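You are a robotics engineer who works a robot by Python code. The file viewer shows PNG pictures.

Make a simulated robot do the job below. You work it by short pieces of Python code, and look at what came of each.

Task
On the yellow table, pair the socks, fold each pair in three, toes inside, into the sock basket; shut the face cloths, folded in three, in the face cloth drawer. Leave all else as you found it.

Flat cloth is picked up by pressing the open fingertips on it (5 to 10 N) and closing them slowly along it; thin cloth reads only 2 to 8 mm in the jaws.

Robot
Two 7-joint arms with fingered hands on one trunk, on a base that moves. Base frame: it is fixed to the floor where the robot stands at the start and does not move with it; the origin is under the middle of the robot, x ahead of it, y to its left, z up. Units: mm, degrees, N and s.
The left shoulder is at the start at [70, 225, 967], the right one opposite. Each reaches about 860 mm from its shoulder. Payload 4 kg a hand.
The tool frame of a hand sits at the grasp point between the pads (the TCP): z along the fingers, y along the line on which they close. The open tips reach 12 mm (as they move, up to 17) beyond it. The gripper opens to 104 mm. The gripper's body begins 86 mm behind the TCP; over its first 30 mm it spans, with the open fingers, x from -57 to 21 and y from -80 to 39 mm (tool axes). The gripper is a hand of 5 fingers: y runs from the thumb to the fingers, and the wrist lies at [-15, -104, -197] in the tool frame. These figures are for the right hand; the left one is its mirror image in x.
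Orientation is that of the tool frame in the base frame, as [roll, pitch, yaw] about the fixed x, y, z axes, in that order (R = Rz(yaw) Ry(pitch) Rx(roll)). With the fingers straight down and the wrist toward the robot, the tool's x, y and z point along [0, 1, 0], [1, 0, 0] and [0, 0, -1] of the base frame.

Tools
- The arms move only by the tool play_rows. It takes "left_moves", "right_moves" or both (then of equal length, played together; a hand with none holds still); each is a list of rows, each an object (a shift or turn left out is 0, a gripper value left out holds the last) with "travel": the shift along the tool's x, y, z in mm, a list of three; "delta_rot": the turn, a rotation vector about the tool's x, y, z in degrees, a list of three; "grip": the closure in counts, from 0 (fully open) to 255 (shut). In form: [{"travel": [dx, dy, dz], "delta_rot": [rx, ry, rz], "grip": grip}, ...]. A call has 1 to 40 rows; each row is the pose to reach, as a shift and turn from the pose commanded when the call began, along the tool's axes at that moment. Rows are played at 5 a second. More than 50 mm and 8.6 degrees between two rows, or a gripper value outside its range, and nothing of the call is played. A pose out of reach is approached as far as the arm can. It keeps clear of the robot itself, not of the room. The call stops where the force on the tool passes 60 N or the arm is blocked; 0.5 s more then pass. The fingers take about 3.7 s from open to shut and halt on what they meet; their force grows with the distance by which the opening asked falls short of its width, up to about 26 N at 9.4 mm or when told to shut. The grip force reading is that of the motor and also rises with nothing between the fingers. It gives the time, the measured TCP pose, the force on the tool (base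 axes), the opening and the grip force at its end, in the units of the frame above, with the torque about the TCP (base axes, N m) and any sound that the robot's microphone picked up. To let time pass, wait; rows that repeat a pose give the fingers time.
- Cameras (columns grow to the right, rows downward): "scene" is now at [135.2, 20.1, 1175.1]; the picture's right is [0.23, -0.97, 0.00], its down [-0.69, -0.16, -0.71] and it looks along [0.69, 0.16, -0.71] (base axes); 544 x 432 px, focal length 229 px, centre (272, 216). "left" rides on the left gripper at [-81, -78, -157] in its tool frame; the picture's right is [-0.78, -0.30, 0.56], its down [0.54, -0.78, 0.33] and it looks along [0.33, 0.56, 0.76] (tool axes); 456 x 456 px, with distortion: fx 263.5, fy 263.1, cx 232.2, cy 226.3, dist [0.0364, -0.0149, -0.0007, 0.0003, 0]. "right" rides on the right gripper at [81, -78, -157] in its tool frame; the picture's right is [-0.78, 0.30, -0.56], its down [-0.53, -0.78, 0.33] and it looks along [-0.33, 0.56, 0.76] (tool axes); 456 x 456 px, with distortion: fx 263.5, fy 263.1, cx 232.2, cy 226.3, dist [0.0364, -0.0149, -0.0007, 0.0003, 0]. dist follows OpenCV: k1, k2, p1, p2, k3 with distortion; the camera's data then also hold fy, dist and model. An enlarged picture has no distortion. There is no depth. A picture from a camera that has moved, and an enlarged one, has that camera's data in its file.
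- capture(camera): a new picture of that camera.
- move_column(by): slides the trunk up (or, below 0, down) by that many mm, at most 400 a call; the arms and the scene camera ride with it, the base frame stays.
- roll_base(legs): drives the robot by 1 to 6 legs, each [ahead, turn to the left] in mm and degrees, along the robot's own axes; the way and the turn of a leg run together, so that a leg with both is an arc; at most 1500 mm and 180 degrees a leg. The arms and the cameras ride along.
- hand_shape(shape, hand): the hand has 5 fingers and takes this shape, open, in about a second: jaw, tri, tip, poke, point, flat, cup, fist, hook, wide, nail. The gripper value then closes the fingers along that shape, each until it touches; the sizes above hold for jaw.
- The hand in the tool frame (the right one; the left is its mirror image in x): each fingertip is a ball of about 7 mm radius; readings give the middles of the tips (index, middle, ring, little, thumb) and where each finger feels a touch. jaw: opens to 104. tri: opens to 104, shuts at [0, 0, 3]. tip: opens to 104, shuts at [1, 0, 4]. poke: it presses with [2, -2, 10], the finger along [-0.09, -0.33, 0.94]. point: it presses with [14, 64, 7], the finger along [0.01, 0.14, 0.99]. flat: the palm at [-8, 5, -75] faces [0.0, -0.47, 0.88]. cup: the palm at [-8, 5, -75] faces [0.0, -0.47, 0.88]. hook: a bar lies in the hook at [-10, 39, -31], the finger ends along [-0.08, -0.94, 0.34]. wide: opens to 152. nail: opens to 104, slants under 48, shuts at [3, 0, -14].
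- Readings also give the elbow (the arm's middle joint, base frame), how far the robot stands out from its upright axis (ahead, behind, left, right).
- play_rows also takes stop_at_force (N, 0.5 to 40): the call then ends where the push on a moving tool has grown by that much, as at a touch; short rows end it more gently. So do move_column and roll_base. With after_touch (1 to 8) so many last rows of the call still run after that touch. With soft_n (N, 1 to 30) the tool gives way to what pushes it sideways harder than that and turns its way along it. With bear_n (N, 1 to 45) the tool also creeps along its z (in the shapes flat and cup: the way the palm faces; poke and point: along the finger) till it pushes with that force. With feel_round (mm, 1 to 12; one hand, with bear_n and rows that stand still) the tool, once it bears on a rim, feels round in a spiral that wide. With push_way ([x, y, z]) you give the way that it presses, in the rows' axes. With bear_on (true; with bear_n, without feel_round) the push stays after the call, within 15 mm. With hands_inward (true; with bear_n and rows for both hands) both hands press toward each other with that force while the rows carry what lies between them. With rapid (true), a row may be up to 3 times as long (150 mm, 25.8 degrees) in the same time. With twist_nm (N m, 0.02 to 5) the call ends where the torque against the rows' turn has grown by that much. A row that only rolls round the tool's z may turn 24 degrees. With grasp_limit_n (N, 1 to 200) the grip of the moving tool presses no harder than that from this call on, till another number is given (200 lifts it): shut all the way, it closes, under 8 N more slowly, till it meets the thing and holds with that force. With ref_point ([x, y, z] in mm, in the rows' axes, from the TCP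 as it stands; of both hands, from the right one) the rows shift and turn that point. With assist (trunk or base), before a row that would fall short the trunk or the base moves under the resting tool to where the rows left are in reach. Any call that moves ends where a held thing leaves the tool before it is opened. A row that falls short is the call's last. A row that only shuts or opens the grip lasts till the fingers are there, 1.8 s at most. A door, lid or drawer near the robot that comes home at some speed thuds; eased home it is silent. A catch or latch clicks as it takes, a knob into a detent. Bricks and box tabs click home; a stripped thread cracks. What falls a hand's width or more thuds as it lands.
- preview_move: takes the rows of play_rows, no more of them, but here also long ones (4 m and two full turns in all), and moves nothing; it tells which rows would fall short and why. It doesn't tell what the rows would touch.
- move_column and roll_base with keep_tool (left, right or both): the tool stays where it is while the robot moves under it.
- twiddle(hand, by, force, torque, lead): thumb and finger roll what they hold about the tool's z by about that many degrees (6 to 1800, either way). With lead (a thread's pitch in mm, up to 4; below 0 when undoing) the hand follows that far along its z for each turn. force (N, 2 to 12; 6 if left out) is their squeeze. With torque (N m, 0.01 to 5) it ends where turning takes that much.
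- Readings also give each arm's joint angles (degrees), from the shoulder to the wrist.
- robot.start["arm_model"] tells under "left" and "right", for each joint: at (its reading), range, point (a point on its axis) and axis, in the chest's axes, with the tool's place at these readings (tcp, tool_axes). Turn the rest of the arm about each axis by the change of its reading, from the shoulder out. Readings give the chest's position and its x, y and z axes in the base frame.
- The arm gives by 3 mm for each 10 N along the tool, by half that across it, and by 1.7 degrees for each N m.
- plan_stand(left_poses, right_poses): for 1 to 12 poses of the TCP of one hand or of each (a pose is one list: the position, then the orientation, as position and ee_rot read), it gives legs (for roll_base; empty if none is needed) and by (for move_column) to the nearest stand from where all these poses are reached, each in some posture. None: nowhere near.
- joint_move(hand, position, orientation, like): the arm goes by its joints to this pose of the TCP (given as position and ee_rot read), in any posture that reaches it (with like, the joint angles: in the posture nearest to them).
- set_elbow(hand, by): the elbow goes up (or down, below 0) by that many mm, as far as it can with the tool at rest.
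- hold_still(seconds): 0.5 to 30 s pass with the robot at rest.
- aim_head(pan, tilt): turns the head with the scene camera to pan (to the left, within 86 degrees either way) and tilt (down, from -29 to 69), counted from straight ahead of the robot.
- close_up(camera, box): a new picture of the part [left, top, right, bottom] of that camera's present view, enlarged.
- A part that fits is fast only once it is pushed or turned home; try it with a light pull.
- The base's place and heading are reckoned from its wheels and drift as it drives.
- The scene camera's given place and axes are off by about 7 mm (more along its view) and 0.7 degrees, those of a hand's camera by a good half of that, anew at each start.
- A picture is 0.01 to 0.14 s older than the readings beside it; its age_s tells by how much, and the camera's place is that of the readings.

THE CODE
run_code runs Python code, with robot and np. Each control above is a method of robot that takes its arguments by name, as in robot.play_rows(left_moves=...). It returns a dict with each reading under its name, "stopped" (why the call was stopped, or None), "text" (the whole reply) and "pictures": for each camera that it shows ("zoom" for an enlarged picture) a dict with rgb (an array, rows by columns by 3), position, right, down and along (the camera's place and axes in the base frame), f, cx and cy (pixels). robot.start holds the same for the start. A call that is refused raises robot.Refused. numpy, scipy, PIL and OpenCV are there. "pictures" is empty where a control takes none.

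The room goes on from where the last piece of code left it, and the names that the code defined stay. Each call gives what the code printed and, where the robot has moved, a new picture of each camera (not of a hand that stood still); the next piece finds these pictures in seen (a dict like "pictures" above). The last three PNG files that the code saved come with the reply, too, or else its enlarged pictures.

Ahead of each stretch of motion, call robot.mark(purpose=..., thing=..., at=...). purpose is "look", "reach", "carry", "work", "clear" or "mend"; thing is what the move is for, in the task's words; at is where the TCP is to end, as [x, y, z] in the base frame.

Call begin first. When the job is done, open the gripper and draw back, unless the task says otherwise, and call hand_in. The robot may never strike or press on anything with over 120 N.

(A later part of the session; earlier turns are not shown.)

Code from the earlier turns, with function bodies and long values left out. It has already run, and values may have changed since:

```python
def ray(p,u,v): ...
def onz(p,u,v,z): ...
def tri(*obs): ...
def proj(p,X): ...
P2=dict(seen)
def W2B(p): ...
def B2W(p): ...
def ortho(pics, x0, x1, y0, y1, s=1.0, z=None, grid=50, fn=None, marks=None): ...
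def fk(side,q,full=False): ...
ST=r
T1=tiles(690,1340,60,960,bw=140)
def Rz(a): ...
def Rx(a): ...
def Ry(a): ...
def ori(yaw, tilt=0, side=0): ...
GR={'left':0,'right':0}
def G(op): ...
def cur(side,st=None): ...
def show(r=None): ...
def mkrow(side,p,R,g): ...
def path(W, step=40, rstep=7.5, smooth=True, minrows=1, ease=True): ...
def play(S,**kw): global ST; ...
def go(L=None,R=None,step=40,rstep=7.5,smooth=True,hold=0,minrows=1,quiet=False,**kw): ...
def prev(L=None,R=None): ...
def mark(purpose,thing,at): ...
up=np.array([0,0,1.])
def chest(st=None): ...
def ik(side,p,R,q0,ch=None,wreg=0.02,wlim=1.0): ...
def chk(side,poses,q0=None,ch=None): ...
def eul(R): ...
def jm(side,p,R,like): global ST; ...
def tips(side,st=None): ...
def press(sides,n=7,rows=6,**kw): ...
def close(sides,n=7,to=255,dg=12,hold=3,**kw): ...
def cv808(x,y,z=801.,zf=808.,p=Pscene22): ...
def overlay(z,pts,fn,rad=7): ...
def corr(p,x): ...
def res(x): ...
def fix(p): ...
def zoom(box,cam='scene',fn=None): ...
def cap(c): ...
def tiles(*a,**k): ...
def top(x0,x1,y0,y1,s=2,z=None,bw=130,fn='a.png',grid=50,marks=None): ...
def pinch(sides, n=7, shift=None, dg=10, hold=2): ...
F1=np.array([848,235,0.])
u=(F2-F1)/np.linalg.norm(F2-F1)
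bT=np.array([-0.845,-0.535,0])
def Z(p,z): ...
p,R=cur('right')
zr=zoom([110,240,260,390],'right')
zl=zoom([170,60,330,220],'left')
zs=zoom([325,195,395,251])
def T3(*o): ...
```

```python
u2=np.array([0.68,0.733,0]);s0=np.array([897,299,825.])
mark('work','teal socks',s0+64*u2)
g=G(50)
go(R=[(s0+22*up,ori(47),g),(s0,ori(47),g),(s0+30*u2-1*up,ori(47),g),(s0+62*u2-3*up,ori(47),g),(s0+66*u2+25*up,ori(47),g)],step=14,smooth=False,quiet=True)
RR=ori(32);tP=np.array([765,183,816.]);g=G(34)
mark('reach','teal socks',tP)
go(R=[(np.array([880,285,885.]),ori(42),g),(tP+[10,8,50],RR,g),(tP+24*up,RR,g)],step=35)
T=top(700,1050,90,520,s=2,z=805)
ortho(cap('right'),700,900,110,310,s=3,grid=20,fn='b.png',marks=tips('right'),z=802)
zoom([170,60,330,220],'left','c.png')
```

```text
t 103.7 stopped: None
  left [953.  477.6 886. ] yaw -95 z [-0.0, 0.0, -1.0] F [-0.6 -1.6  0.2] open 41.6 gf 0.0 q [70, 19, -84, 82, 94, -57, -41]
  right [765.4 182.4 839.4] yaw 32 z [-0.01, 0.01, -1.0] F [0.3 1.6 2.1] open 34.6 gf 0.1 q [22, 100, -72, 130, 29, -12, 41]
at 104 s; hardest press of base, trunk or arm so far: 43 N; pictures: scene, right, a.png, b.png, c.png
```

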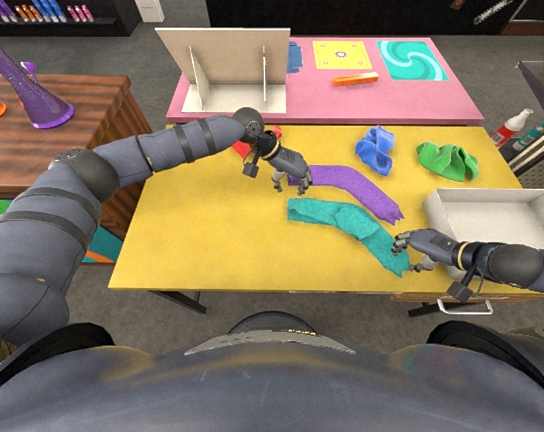

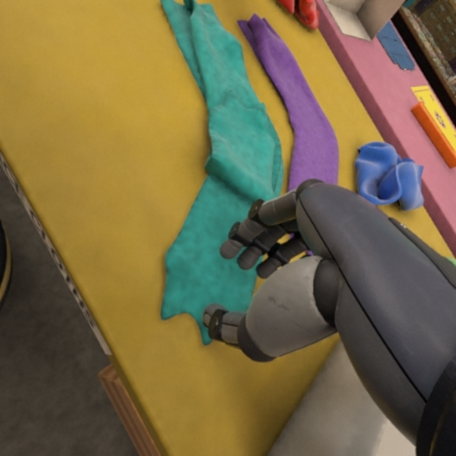

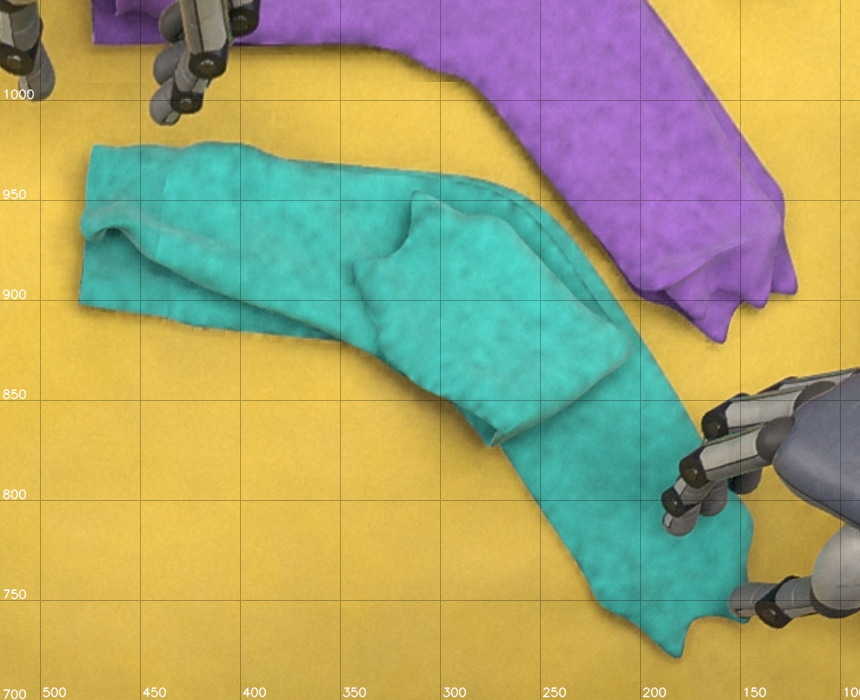

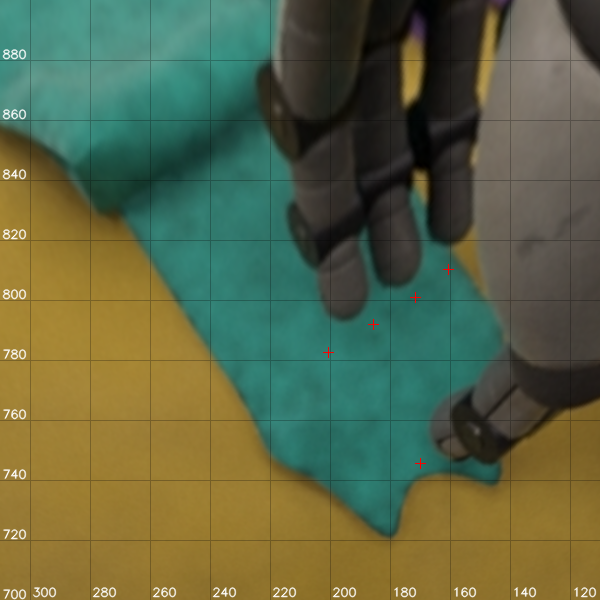

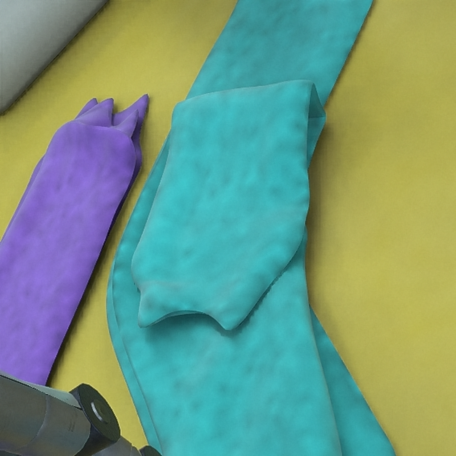

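```python
tP=np.array([768,186,816.])
go(R=[(tP,RR,g)],step=12,quiet=True)
r=press(['right'],rows=5,n=6)
r=pinch(['right'],n=6,shift={'right':12})
if ST['right_opening']>1.5:
    e=Z(F1+60*u,836);mark('work','teal socks',e)
    go(R=[(Z(F1+68*bT,848),ori(34)),(Z(F1+26*bT,878),ori(41)),(Z(F1+26*u,870),ori(49)),(e,ori(53))],step=16,hold=2)
T=top(700,1050,90,520,s=2,z=808)
zoom([170,60,330,220],'left','c.png')
```

```text
t 106.1 stopped: None
  left [952.6 478.1 886.3] yaw -95 z [-0.0, 0.0, -1.0] F [-0.5 -0.6 -0.1] open 41.6 gf 0.0 q [70, 19, -84, 82, 94, -57, -41]
  right [768.5 186.9 813.4] yaw 32 z [0.0, -0.0, -1.0] F [-1.4 -1.7  5.7] open 33.2 gf 0.1 q [26, 95, -79, 127, 18, -14, 49]
t 109.1 stopped: None
  left [952.4 478.3 886.5] yaw -95 z [-0.0, 0.0, -1.0] F [-0.5 -0.5 -0.1] open 41.6 gf 0.0 q [70, 19, -84, 82, 94, -57, -41]
  right [778.3 193.8 812.6] yaw 32 z [0.0, -0.0, -1.0] F [-3.7 -1.4  4.6] open 2.0 gf 26.4 q [26, 93, -76, 126, 23, -16, 45]
t 112.4 stopped: None
  left [952.9 477.8 886.2] yaw -95 z [-0.0, 0.0, -1.0] F [ 0.2 -0.2  0.5] open 41.6 gf 0.0 q [70, 19, -84, 82, 94, -57, -41]
  right [883.9 282.2 833.8] yaw 53 z [-0.0, -0.0, -1.0] F [-0.7 -1.   1.6] open 0.0 gf 26.3 q [30, 69, -55, 115, 73, -41, -16]
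at 112 s; hardest press of base, trunk or arm so far: 43 N; pictures: scene, right, a.png, c.png
```

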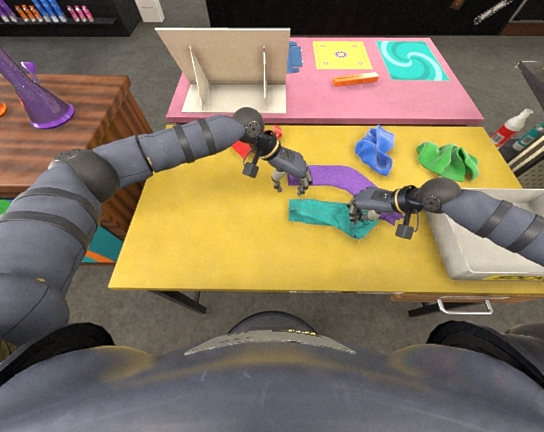

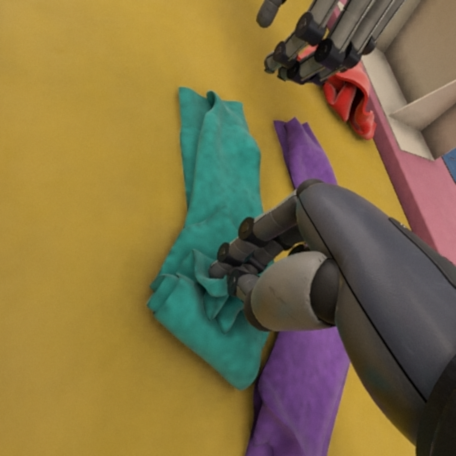

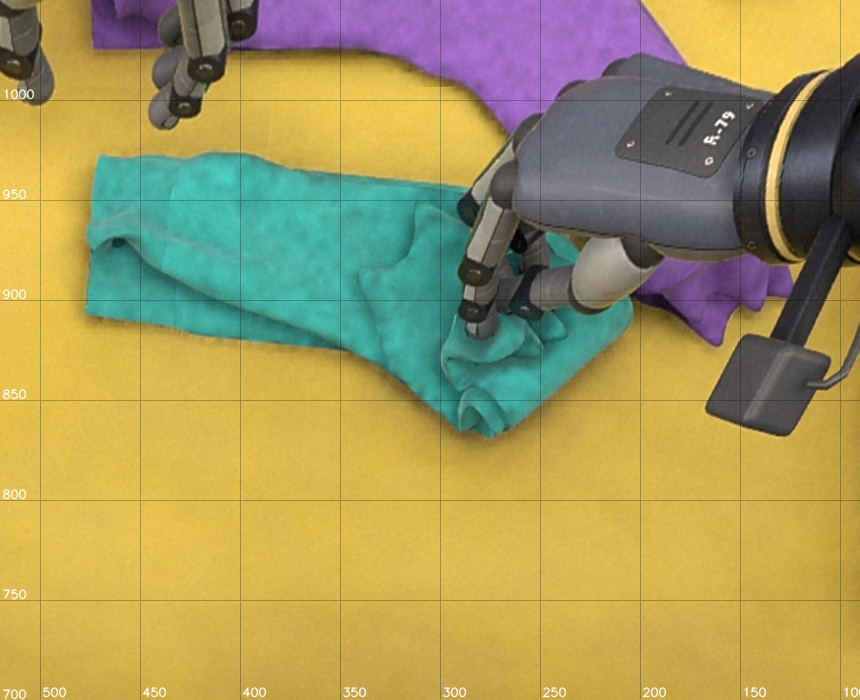

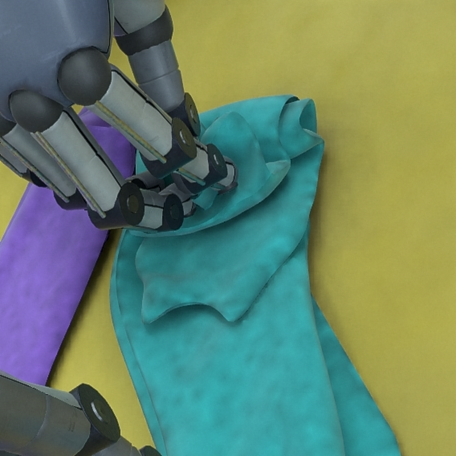

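```python
zr=zoom([140,220,290,370],'right','a.png');zl=zoom([205,80,305,180],'left','b.png');zs=zoom([335,195,395,243],fn='c.png')
print(ST['right_fingertips'],tips('right'));print([l for l in ST['text'].split('\n') if 'touch' in l or 'feel' in l])
```

```text
[[8.2, 4.0, 3.4], [-12.5, 8.7, 5.5], [-28.1, 0.5, 0.2], [-42.4, 2.9, -11.5], [-1.4, 5.3, -2.9]] [[879.8 290.4 830.4]
 [899.1 281.6 828.3]
 [906.6 265.7 833.6]
 [919.5 259.  845.2]
 [888.2 285.6 836.7]]
[]
at 112 s; hardest press of base, trunk or arm so far: 43 N; pictures: a.png, b.png, c.png
```

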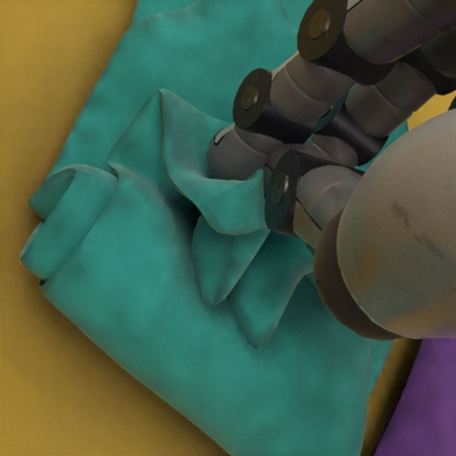

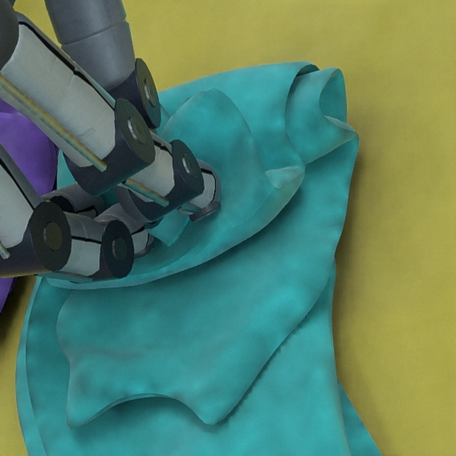

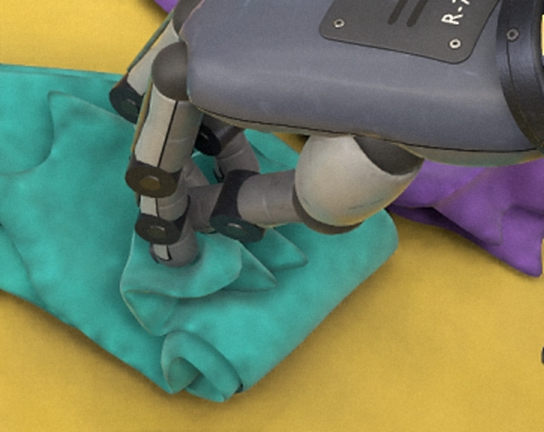

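```python
p,R=cur('right')
mark('clear','teal socks',p+20*u+35*up)
go(R=[(p+6*u+3*up,R,G(20)),(p+18*u+8*up,R,G(36)),(p+22*u+36*up,ori(48),G(46))],step=12)
zr=zoom([110,240,260,390],'right','a.png');zl=zoom([205,80,305,180],'left','b.png');zs=zoom([335,195,395,243],fn='c.png')
```

```text
t 114.8 stopped: None
  left [952.9 477.9 886.1] yaw -95 z [-0.0, 0.0, -1.0] F [ 0.1 -0.3  0.5] open 41.6 gf 0.1 q [70, 19, -84, 82, 94, -57, -41]
  right [897.4 299.8 869.8] yaw 48 z [0.0, 0.0, -1.0] F [-0.4 -1.2  1.5] open 44.5 gf 0.1 q [33, 68, -53, 119, 67, -47, -3]
at 115 s; hardest press of base, trunk or arm so far: 43 N; pictures: scene, right, a.png, b.png, c.png
```

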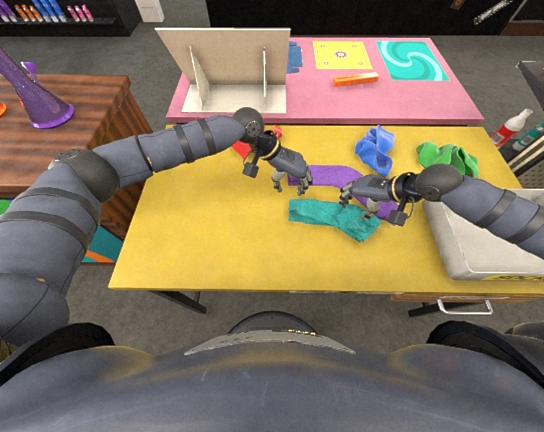

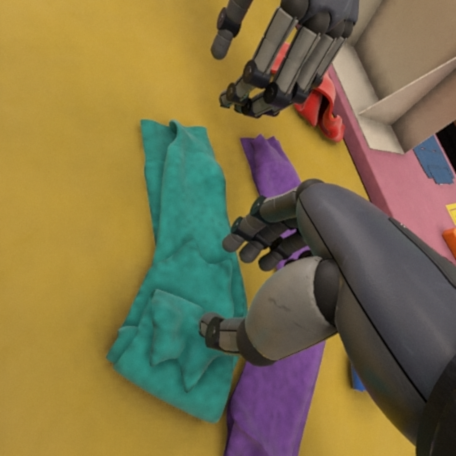

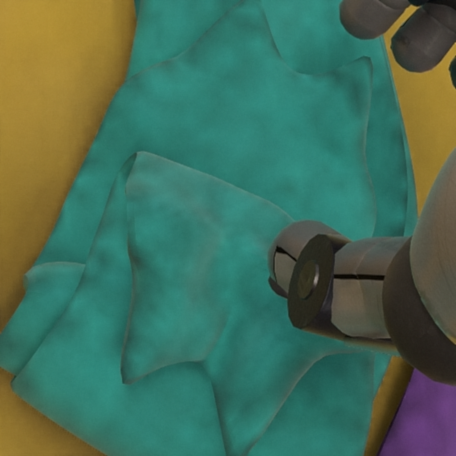

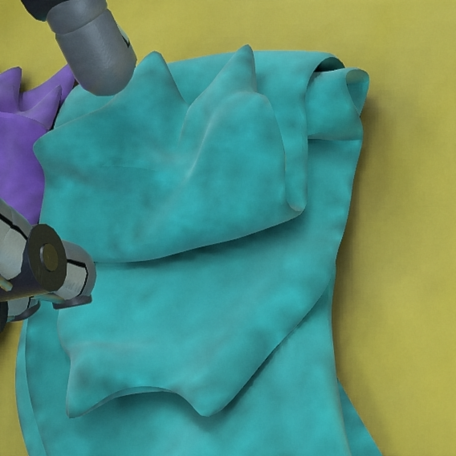

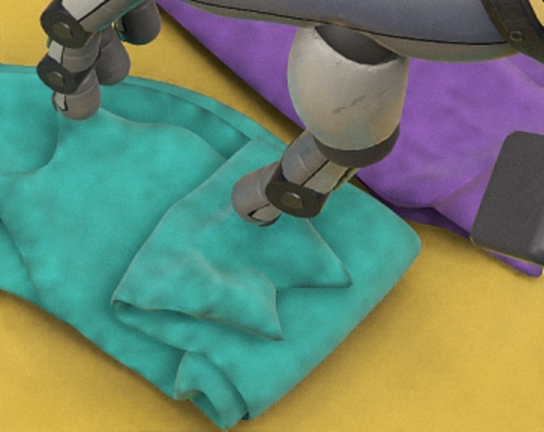

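```python
T3((zl,248,44),(zs,281,339),(zr,124,383));T3((zl,156,52),(zs,351,287));T3((zl,185,122),(zs,276,288),(zr,205,360))
T3((zl,300,208),(zs,112,302),(zr,138,152));T3((zl,205,415),(zr,262,0));T3((zl,70,415),(zr,368,57));T3((zl,338,60),(zs,247,420),(zr,12,380))
```

```text
[843.2 258.9 828.9] [0.9, 0.9, 1.1]
[862.3 233.8 830.5] [1.3, 1.3]
[867.  252.8 819.2] [2.7, 0.7, 2.0]
[861.9 307.1 816.8] [0.9, 0.6, 0.3]
[912.  341.2 815.4] [0.4, 0.4]
[940.6 315.3 822.2] [1.5, 1.5]
[825.4 265.8 808.6] [2.1, 1.5, 1.1]
at 115 s; hardest press of base, trunk or arm so far: 43 N; pictures: none, as the robot has not moved
```

```python
def at_tip(side,idx,pt,R,local=None):
    l=np.array(ST[side+'_fingertips'][idx] if local is None else local);return np.array(pt,float)-R@l
Rb=ori(46,12);g=G(46);th=[0,-30,3]
pts=[(852,239,846),(854,241,824),(878,266,826),(905,296,829),(934,328,828),(938,334,860)]
mark('work','teal socks',at_tip('right',4,pts[-2],Rb,th))
go(R=[(at_tip('right',4,q,Rb,th),Rb,g) for q in pts],step=13,smooth=False)
T=top(750,1050,130,520,s=2.2,z=810)
zl=zoom([185,80,315,210],'left','b.png')
```

```text
t 119.1 stopped: None
  left [952.9 477.9 886.1] yaw -95 z [-0.0, 0.0, -1.0] F [-0.3 -0.2  1. ] open 41.6 gf 0.0 q [70, 19, -84, 82, 94, -57, -41]
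  right [958.1 354.9 868.4] yaw 46 z [0.14, 0.14, -0.98] F [-0.3 -0.2 -1.3] open 45.4 gf 0.0 q [33, 57, -51, 111, 61, -40, -2]
at 119 s; hardest press of base, trunk or arm so far: 43 N; pictures: scene, right, a.png, b.png
```

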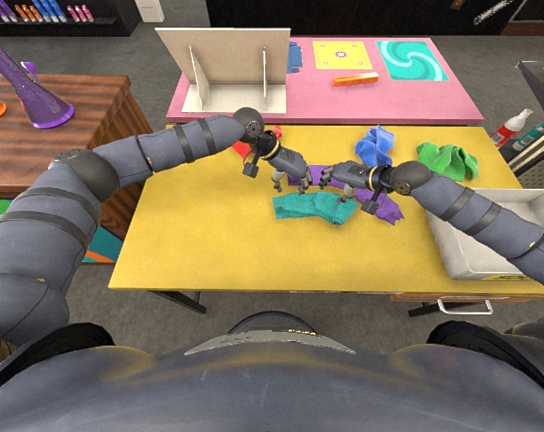

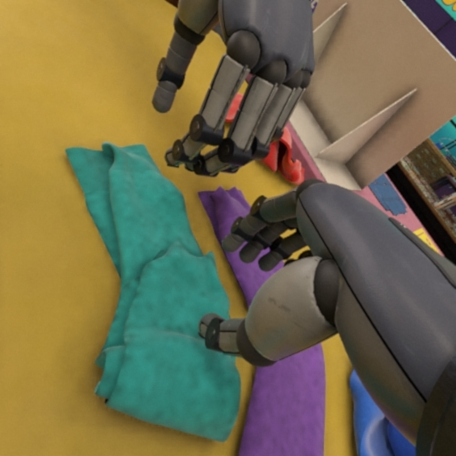

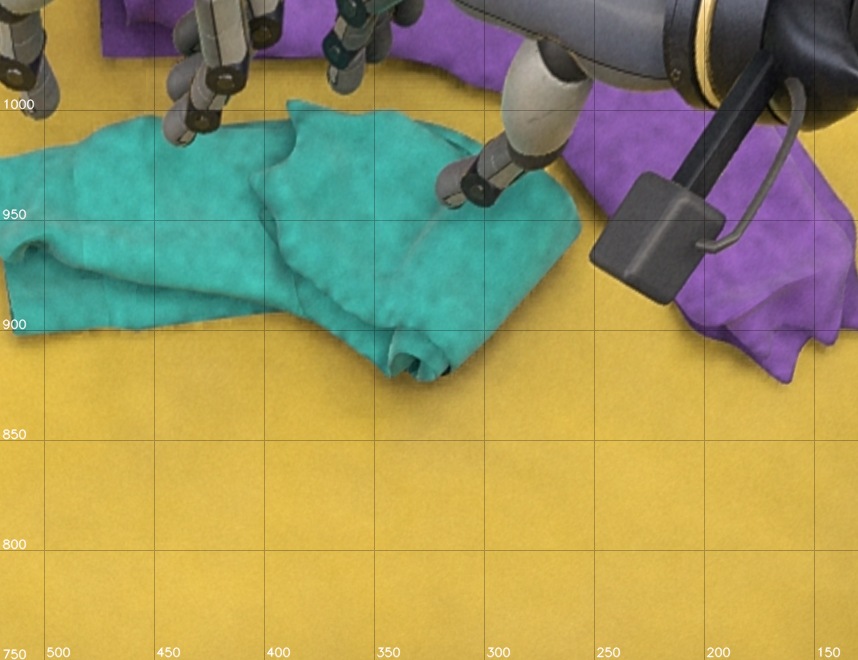

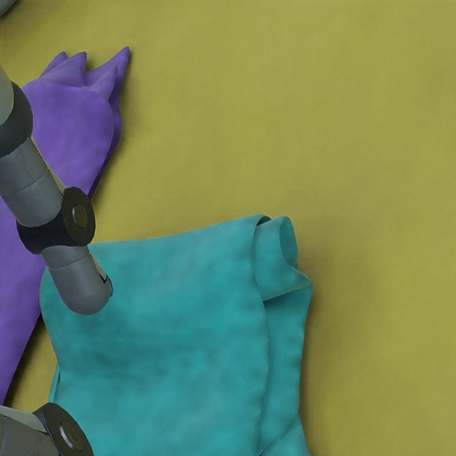

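```python
RR=ori(96,1.5);cP=np.array([946,486,817.]);g=G(40)
F2=np.array([952,390,0.]);F1=np.array([913,288,0.]);w=(F1-F2)/np.linalg.norm(F1-F2)
WL=[(np.array([935,620,915.]),ori(-75),G(42)),(np.array([920,690,915.]),ori(-60),G(42))]
WR=[(np.array([955,430,872.]),ori(72,6),g),(cP+28*up,RR,g)]
r=prev(L=WL+[WL[-1]]*3,R=WR+[(cP,RR),(Z(F2,890),ori(85,15)),(Z(F2+60*w,850),ori(70,28))])
if 'fall short' not in r['text']:
    mark('reach','teal socks',cP)
    go(L=WL,R=WR,step=30)
    ortho(cap('right'),860,1030,400,570,s=3,grid=20,fn='b.png',marks=tips('right'),z=804)
    T=top(820,1050,230,560,s=2.2,z=806)
```

```text
every row is in reach
left fingertips at the last pose, as now bent (base frame): [[652.0, 935.0, 911.0], [663.0, 948.0, 911.0], [673.0, 960.0, 915.0], [685.0, 971.0, 928.0], [613.0, 976.0, 912.0]]
right fingertips at the last pose, as now bent (base frame): [[759.0, 655.0, 861.0], [776.0, 655.0, 861.0], [793.0, 654.0, 865.0], [808.0, 650.0, 876.0], [764.0, 601.0, 833.0]]
t 121.8 stopped: None
  left [918.7 689.6 915. ] yaw -60 z [0.0, -0.0, -1.0] F [-0.4 -0.2  0.2] open 41.6 gf 0.1 q [68, 60, -84, 115, 79, -46, -6]
  right [945.7 485.8 845.7] yaw 96 z [0.0, 0.03, -1.0] F [-1.1  0.3  0.3] open 39.0 gf 0.1 q [52, 31, -65, 88, 87, -66, -52]
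at 122 s; hardest press of base, trunk or arm so far: 43 N; pictures: scene, right, left, b.png, a.png
```

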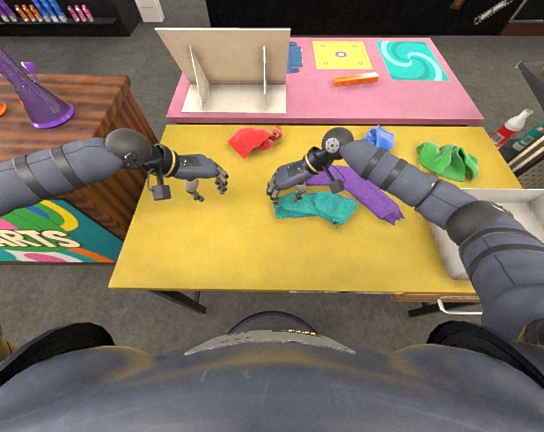

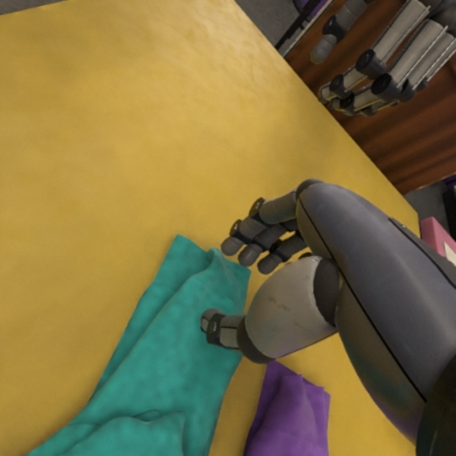

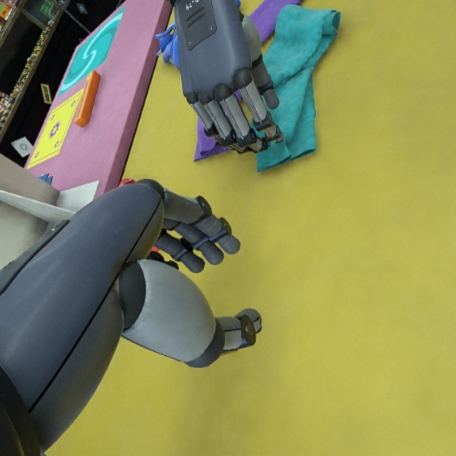

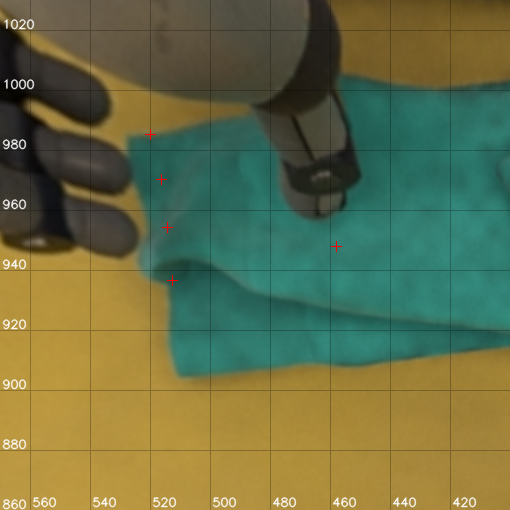

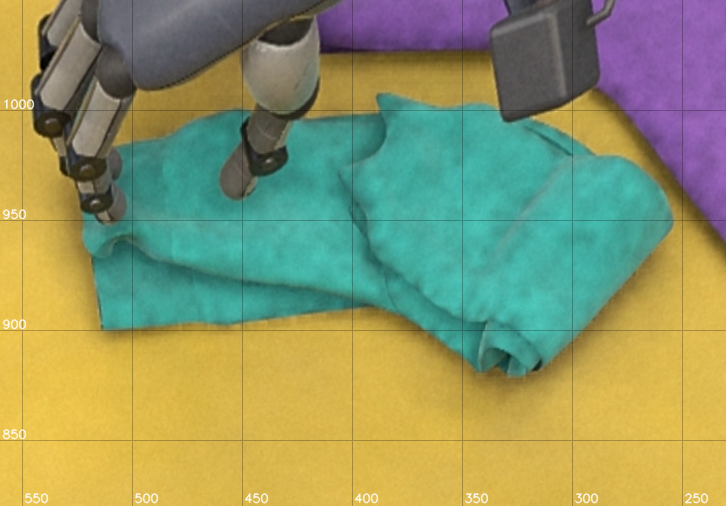

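```python
def pinch(sides,n=7,shift=None,dg=10,hold=2,**kw):
    k=max(int(np.ceil((255-GR[s])/dg)) for s in sides);S={}
    for s in sides:
        p,R=cur(s);d=(shift or {}).get(s,0);y=R[:,1].copy();y[2]=0;y/=np.linalg.norm(y)
        gs=list(np.linspace(GR[s],255,k+1)[1:])+[255]*hold
        S[s]=[(p+y*d*min(1,max(0,(g_-GR[s]-4)/(240-GR[s]))),R,g_) for g_ in gs]
    r=play(S,bear_n=n,**kw);show(r);return r
RR=ori(100,1.5);cP=np.array([949,481,818.])
go(R=[(cP,RR,g)],step=12,quiet=True)
r=press(['right'],rows=6,n=9)
r=pinch(['right'],n=9,shift={'right':-12},grasp_limit_n=14)
print(ST['right_fingertips'])
zoom([130,190,310,370],'right','a.png');zoom([215,95,335,215],'left','b.png')
```

```text
t 124.3 stopped: None
  left [918.3 689.6 915.4] yaw -60 z [0.0, -0.0, -1.0] F [-0.2  0.2  1.9] open 41.6 gf 0.1 q [68, 60, -84, 115, 79, -46, -7]
  right [949.3 482.2 815.8] yaw 100 z [-0.0, 0.03, -1.0] F [ 0.4 -2.2  9.2] open 39.7 gf 0.0 q [50, 28, -65, 82, 89, -66, -61]
t 127.0 stopped: None
  left [918.4 689.9 915.6] yaw -60 z [0.0, -0.0, -1.0] F [-0.1  0.   2. ] open 41.6 gf 0.0 q [69, 60, -84, 115, 79, -46, -7]
  right [950.7 471.8 814.4] yaw 100 z [-0.0, 0.03, -1.0] F [1.9 1.5 8.2] open 13.5 gf 13.9 q [50, 29, -65, 81, 90, -67, -63]
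[[5.4, 11.6, 2.7], [-11.2, 11.8, 2.2], [-27.9, 8.6, -0.7], [-42.8, 9.6, -12.2], [0.3, -6.0, -0.1]]
at 127 s; hardest press of base, trunk or arm so far: 43 N; pictures: scene, right, a.png, b.png
```

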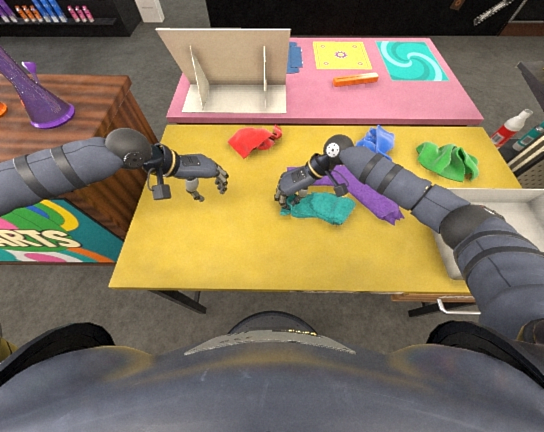

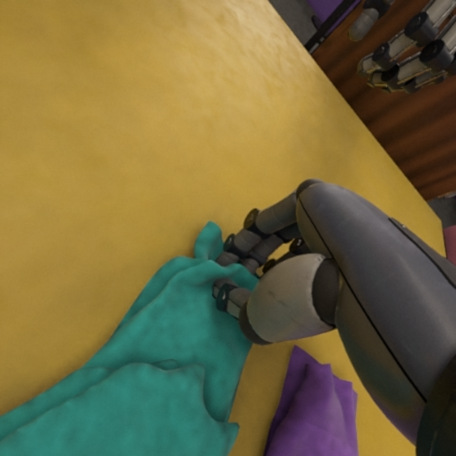

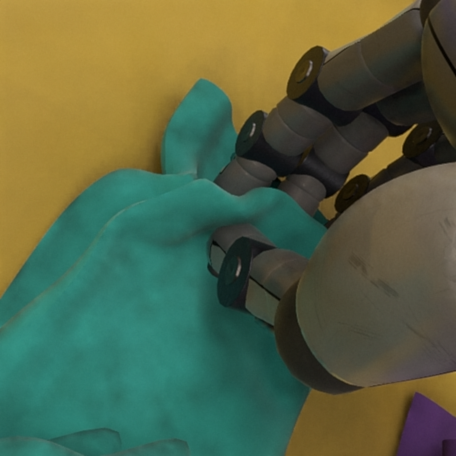

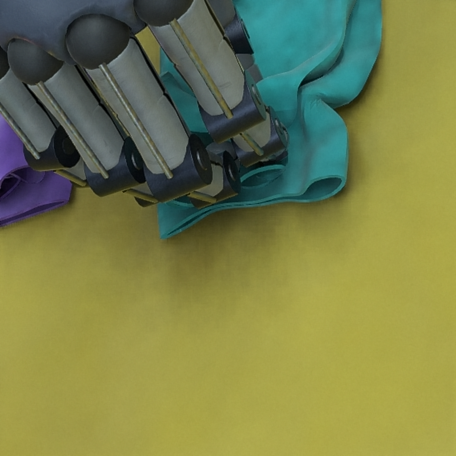

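```python
e=Z(F2+60*w,853);mark('work','teal socks',e)
go(R=[(np.array([952,458,848.]),ori(98,4)),(np.array([952,418,882.]),ori(90,12)),(Z(F2+25*w,880),ori(78,22)),(e,ori(70,30))],step=15,hold=2)
T=top(820,1050,230,560,s=2.2,z=815)
zoom([235,0,375,140],'left','b.png')
```

```text
t 130.3 stopped: None
  left [919.2 689.6 915.2] yaw -60 z [0.0, -0.0, -1.0] F [-1.  -0.4  1.3] open 41.6 gf 0.1 q [68, 60, -84, 115, 79, -46, -7]
  right [930.7 331.3 850.1] yaw 70 z [0.17, 0.46, -0.87] F [ 0.8 -1.   1.5] open 5.5 gf 12.9 q [18, 56, -37, 95, 122, -45, -80]
at 131 s; hardest press of base, trunk or arm so far: 43 N; pictures: scene, right, a.png, b.png
```

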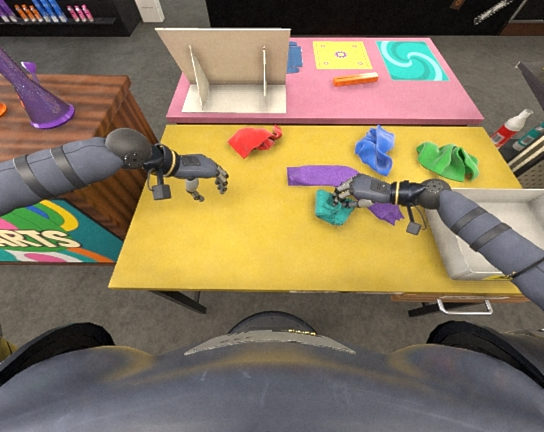

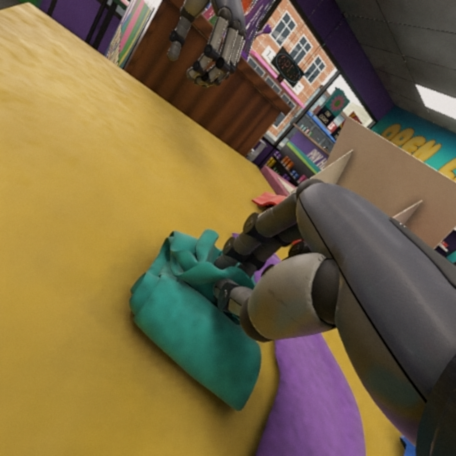

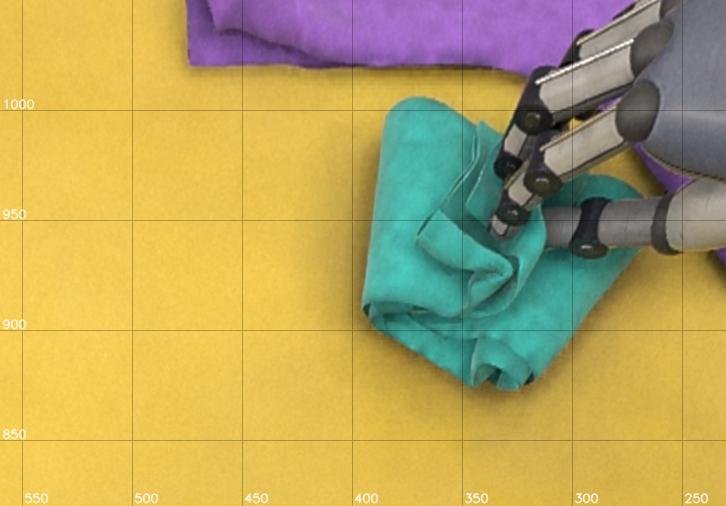

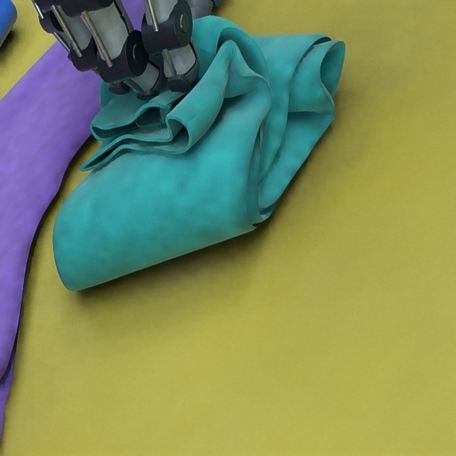

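```python
p,R=cur('right')
mark('clear','teal socks',p+40*up)
go(R=[(p+10*w+2*up,R,G(26)),(p+8*w+25*up,ori(72,20),G(40)),(p-15*w+45*up,ori(75,0),G(44))],step=12)
zr=zoom([100,200,280,380],'right','a.png');zl=zoom([235,0,375,140],'left','b.png');zs=zoom([305,180,375,236],fn='c.png')
```

```text
t 134.1 stopped: None
  left [919.3 689.5 915.2] yaw -60 z [0.0, -0.0, -1.0] F [-0.7 -0.2  0.9] open 41.6 gf 0.0 q [68, 60, -84, 115, 79, -46, -7]
  right [936.  345.5 895.5] yaw 75 z [-0.0, -0.0, -1.0] F [-1.3  0.5  1.4] open 42.2 gf 0.1 q [46, 54, -54, 104, 87, -64, -38]
at 134 s; hardest press of base, trunk or arm so far: 43 N; pictures: scene, right, a.png, b.png, c.png
```

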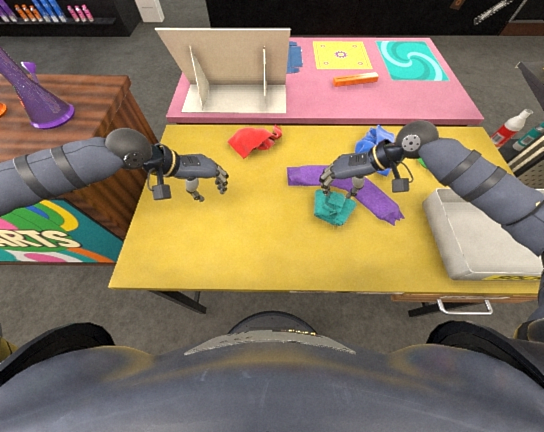

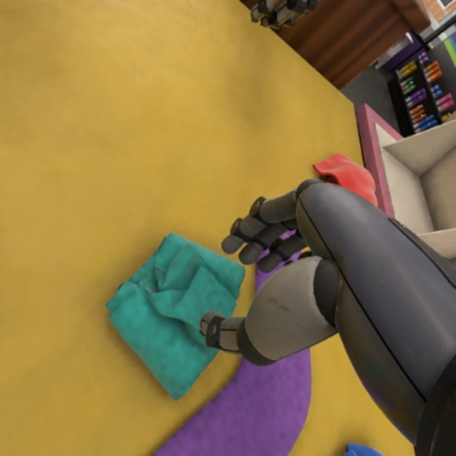

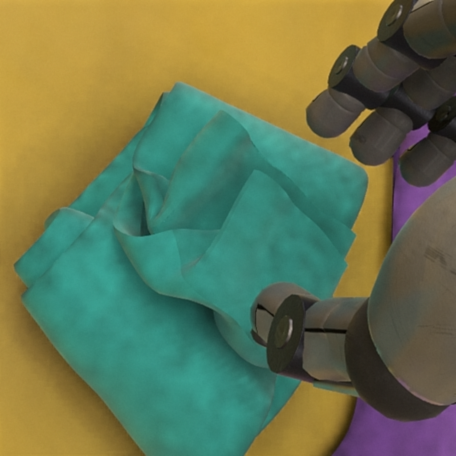

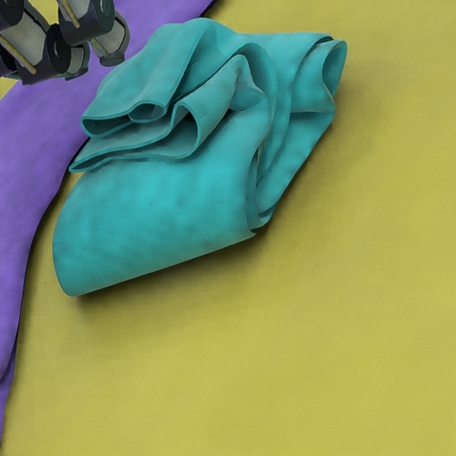

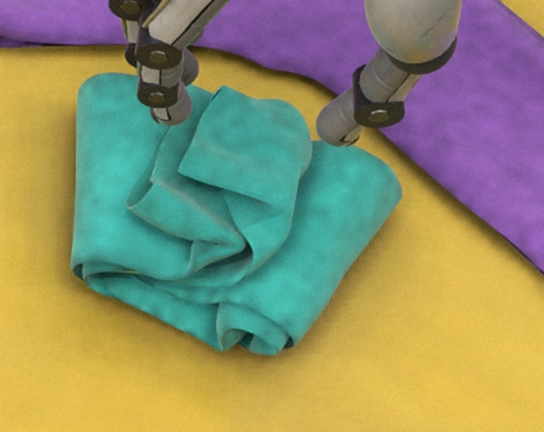

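```python
T3((zr,255,170),(zs,179,172),(zl,165,110));T3((zr,222,111),(zs,128,207),(zl,195,152));T3((zr,347,262),(zs,222,87),(zl,82,120));T3((zr,354,233),(zs,214,93),(zl,69,168))
print('hinge');T3((zr,215,310),(zs,292,212));T3((zr,113,226),(zs,252,255));T3((zr,181,272),(zs,277,210))
print('F2');T3((zr,177,83),(zs,75,262),(zl,252,232));T3((zr,365,172),(zs,82,82),(zl,72,293))
print('F1');T3((zr,22,298),(zs,292,345),(zl,332,38))
```

```text
[932.7 361.  851.6] [0.5, 1.3, 1.2]
[921.3 381.1 843.6] [1.0, 0.5, 1.5]
[973.8 338.4 850.6] [1.0, 1.9, 1.4]
[981.2 346.4 841.5] [4.2, 7.6, 4.8]
hinge
[931.1 315.1 831. ] [4.2, 4.2]
[895.1 335.7 844.9] [3.6, 3.6]
[916.8 324.8 845.7] [1.2, 1.2]
F2
[910.9 398.5 815. ] [0.3, 2.0, 1.9]
[1000.8  386.4  812.9] [3.6, 1.0, 4.7]
F1
[877.4 314.5 816.1] [2.0, 3.4, 2.1]
at 134 s; hardest press of base, trunk or arm so far: 43 N; pictures: none, as the robot has not moved
```

```python
Rb=ori(63,-8);g=G(70);mf=[-11,42,5]
pts=[(967,393,862),(963,386,838),(951,362,838),(942,344,845),(931,323,857),(917,297,857),(905,274,843),(900,264,875)]
mark('work','teal socks',at_tip('right',1,pts[-2],Rb,mf))
go(R=[(at_tip('right',1,q,Rb,mf),Rb,g) for q in pts],step=12,smooth=False)
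zl=zoom([235,0,375,140],'left','b.png');zs=zoom([305,180,385,244],fn='c.png')
```

```text
t 138.8 stopped: None
  left [919.  689.5 915.3] yaw -60 z [0.0, -0.0, -1.0] F [-1.6  0.3  0.9] open 41.6 gf 0.1 q [69, 60, -84, 115, 79, -46, -7]
  right [871.9 233.2 885.3] yaw 63 z [-0.06, -0.12, -0.99] F [-0.4 -0.5  0.8] open 71.3 gf 0.0 q [38, 75, -54, 115, 88, -56, -31]
at 139 s; hardest press of base, trunk or arm so far: 43 N; pictures: scene, right, b.png, c.png
```

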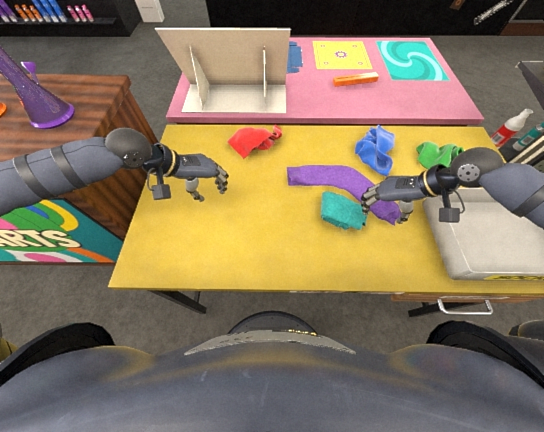

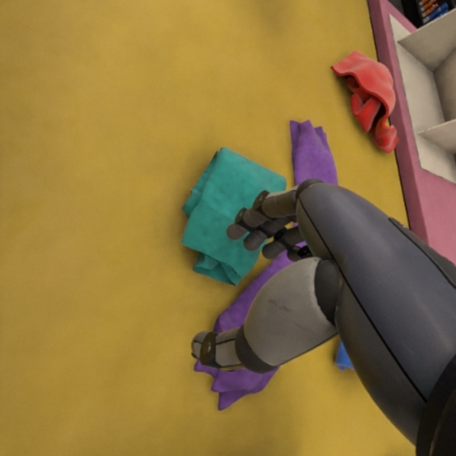

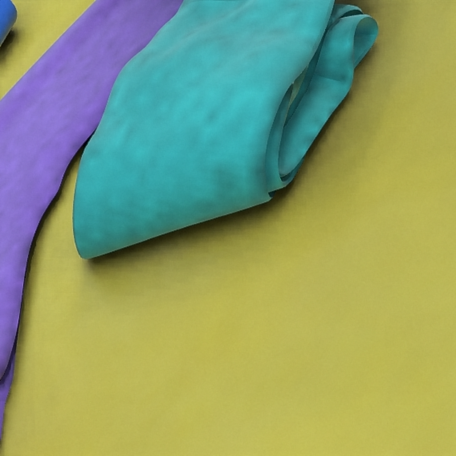

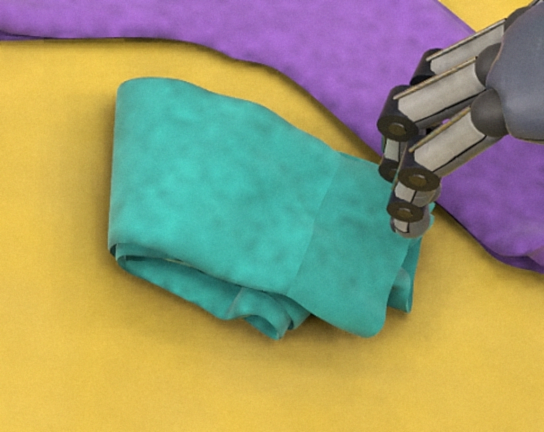

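```python
T=top(820,1060,180,440,s=3,z=810,bw=100)
ortho(seen['right'],820,1060,180,440,s=3,z=810,fn='b.png')
# basket rim from earlier views
p1=fix(P2['scene']);p2=fix(T1[0]);
print(T3((p1,371,190),(p2,437,188.5)),T3((p1,392,257),(p2,465,250)),T3((p1,383,267),(p2,450,279)))
for uv in ((371,190),(392,257),(516,257),(470,191)): print(B2W(onz(p1,*uv,890)))
```

```text
[969.1  40.  869.3] [0.4, 0.4]
[783.1  -9.9 793.6] [23.1, 23.1]
[723.8  44.  793.6] [1.9, 1.9]
[969.1  40.  869.3] [783.1  -9.9 793.6] [723.8  44.  793.6]
[949.4  51.9 890. ]
[707.8  60.8 890. ]
[ 708.4 -259.5  890. ]
[ 945.  -265.3  890. ]
at 139 s; hardest press of base, trunk or arm so far: 43 N; pictures: a.png, b.png
```

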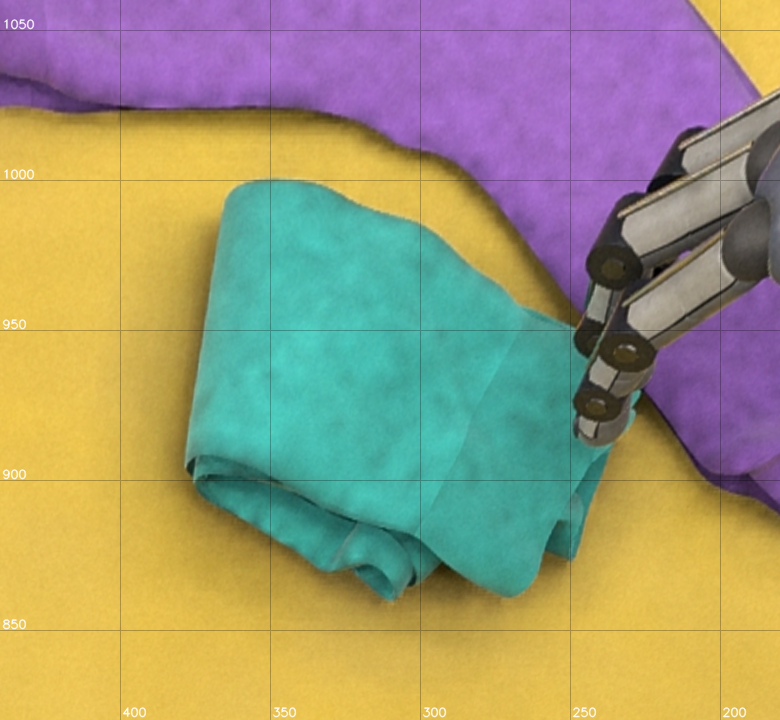

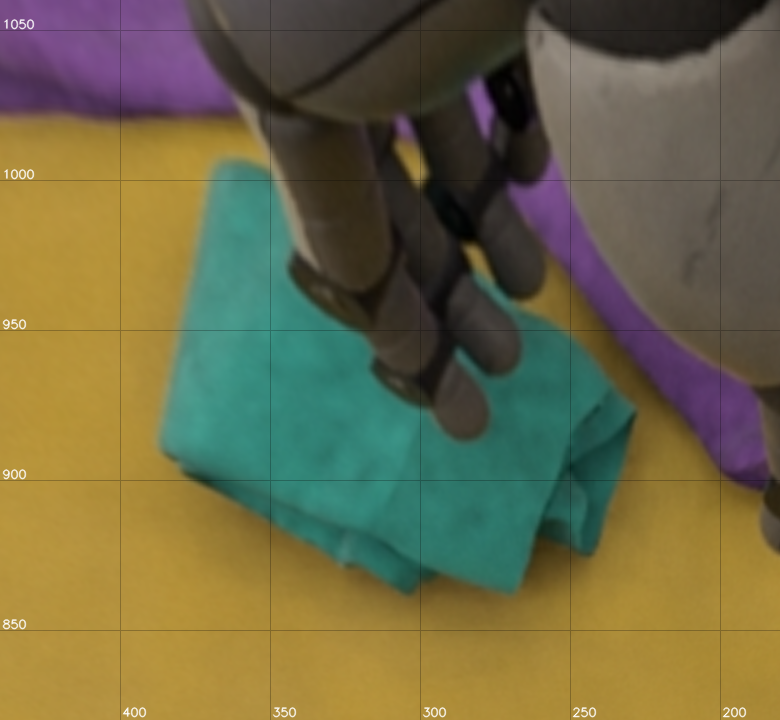

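```python
def GW(op): return int(round(np.clip(255*(1-op/152.),0,255)))
def shape(side,sh):
    global ST
    ST=robot.hand_shape(shape=sh,hand=side);GR[side]=0;return ST
RR=ori(-32);bP=np.array([927,323,815.])
r=prev(R=[(bP+[0,-20,85],ori(10)),(bP+45*up,RR),(bP,RR),(bP+130*up,RR),(np.array([845,-180,945.]),ori(-5)),(np.array([845,-180,820.]),ori(-5))])
if 'fall short' not in r['text']:
    mark('reach','teal socks',bP)
    shape('right','wide')
    go(R=[(bP+[-15,-25,80],ori(10),GW(135)),(bP+45*up,RR,GW(120))],step=35)
    print(ST['right_fingertips'],tips('right'))
    ortho(cap('right'),820,1060,200,440,s=3,z=806,fn='b.png',marks=tips('right'),grid=20)
    ortho(T,820,1060,200,440,s=3,z=806,fn='a.png',marks=tips('right'),grid=20)
```

```text
every row is in reach
right fingertips at the last pose, as now bent (base frame): [[895.0, 130.0, 815.0], [899.0, 114.0, 815.0], [904.0, 97.0, 819.0], [909.0, 84.0, 832.0], [814.0, 103.0, 816.0]]
t 143.0 stopped: None
  left [919.2 689.6 915.2] yaw -60 z [0.0, -0.0, -1.0] F [-1.8  0.4  0.8] open 41.6 gf 0.1 q [69, 60, -84, 115, 79, -46, -6]
  right [926.7 322.4 860.2] yaw -32 z [0.0, -0.0, -1.0] F [-2.  -0.2  0.2] open 123.6 gf 2.2 q [34, 41, -55, 120, 13, -103, 87]
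[[5.8, 66.6, -3.0], [-11.5, 68.3, -2.2], [-26.5, 68.1, -4.2], [-42.4, 65.3, -24.6], [0.5, -63.4, -0.8]] [[986.2 291.8 863.4]
 [978.4 276.3 862.7]
 [970.2 263.7 864.7]
 [959.4 251.8 885.1]
 [873.4 356.6 860.8]]
at 143 s; hardest press of base, trunk or arm so far: 43 N; pictures: scene, right, b.png, a.png
```

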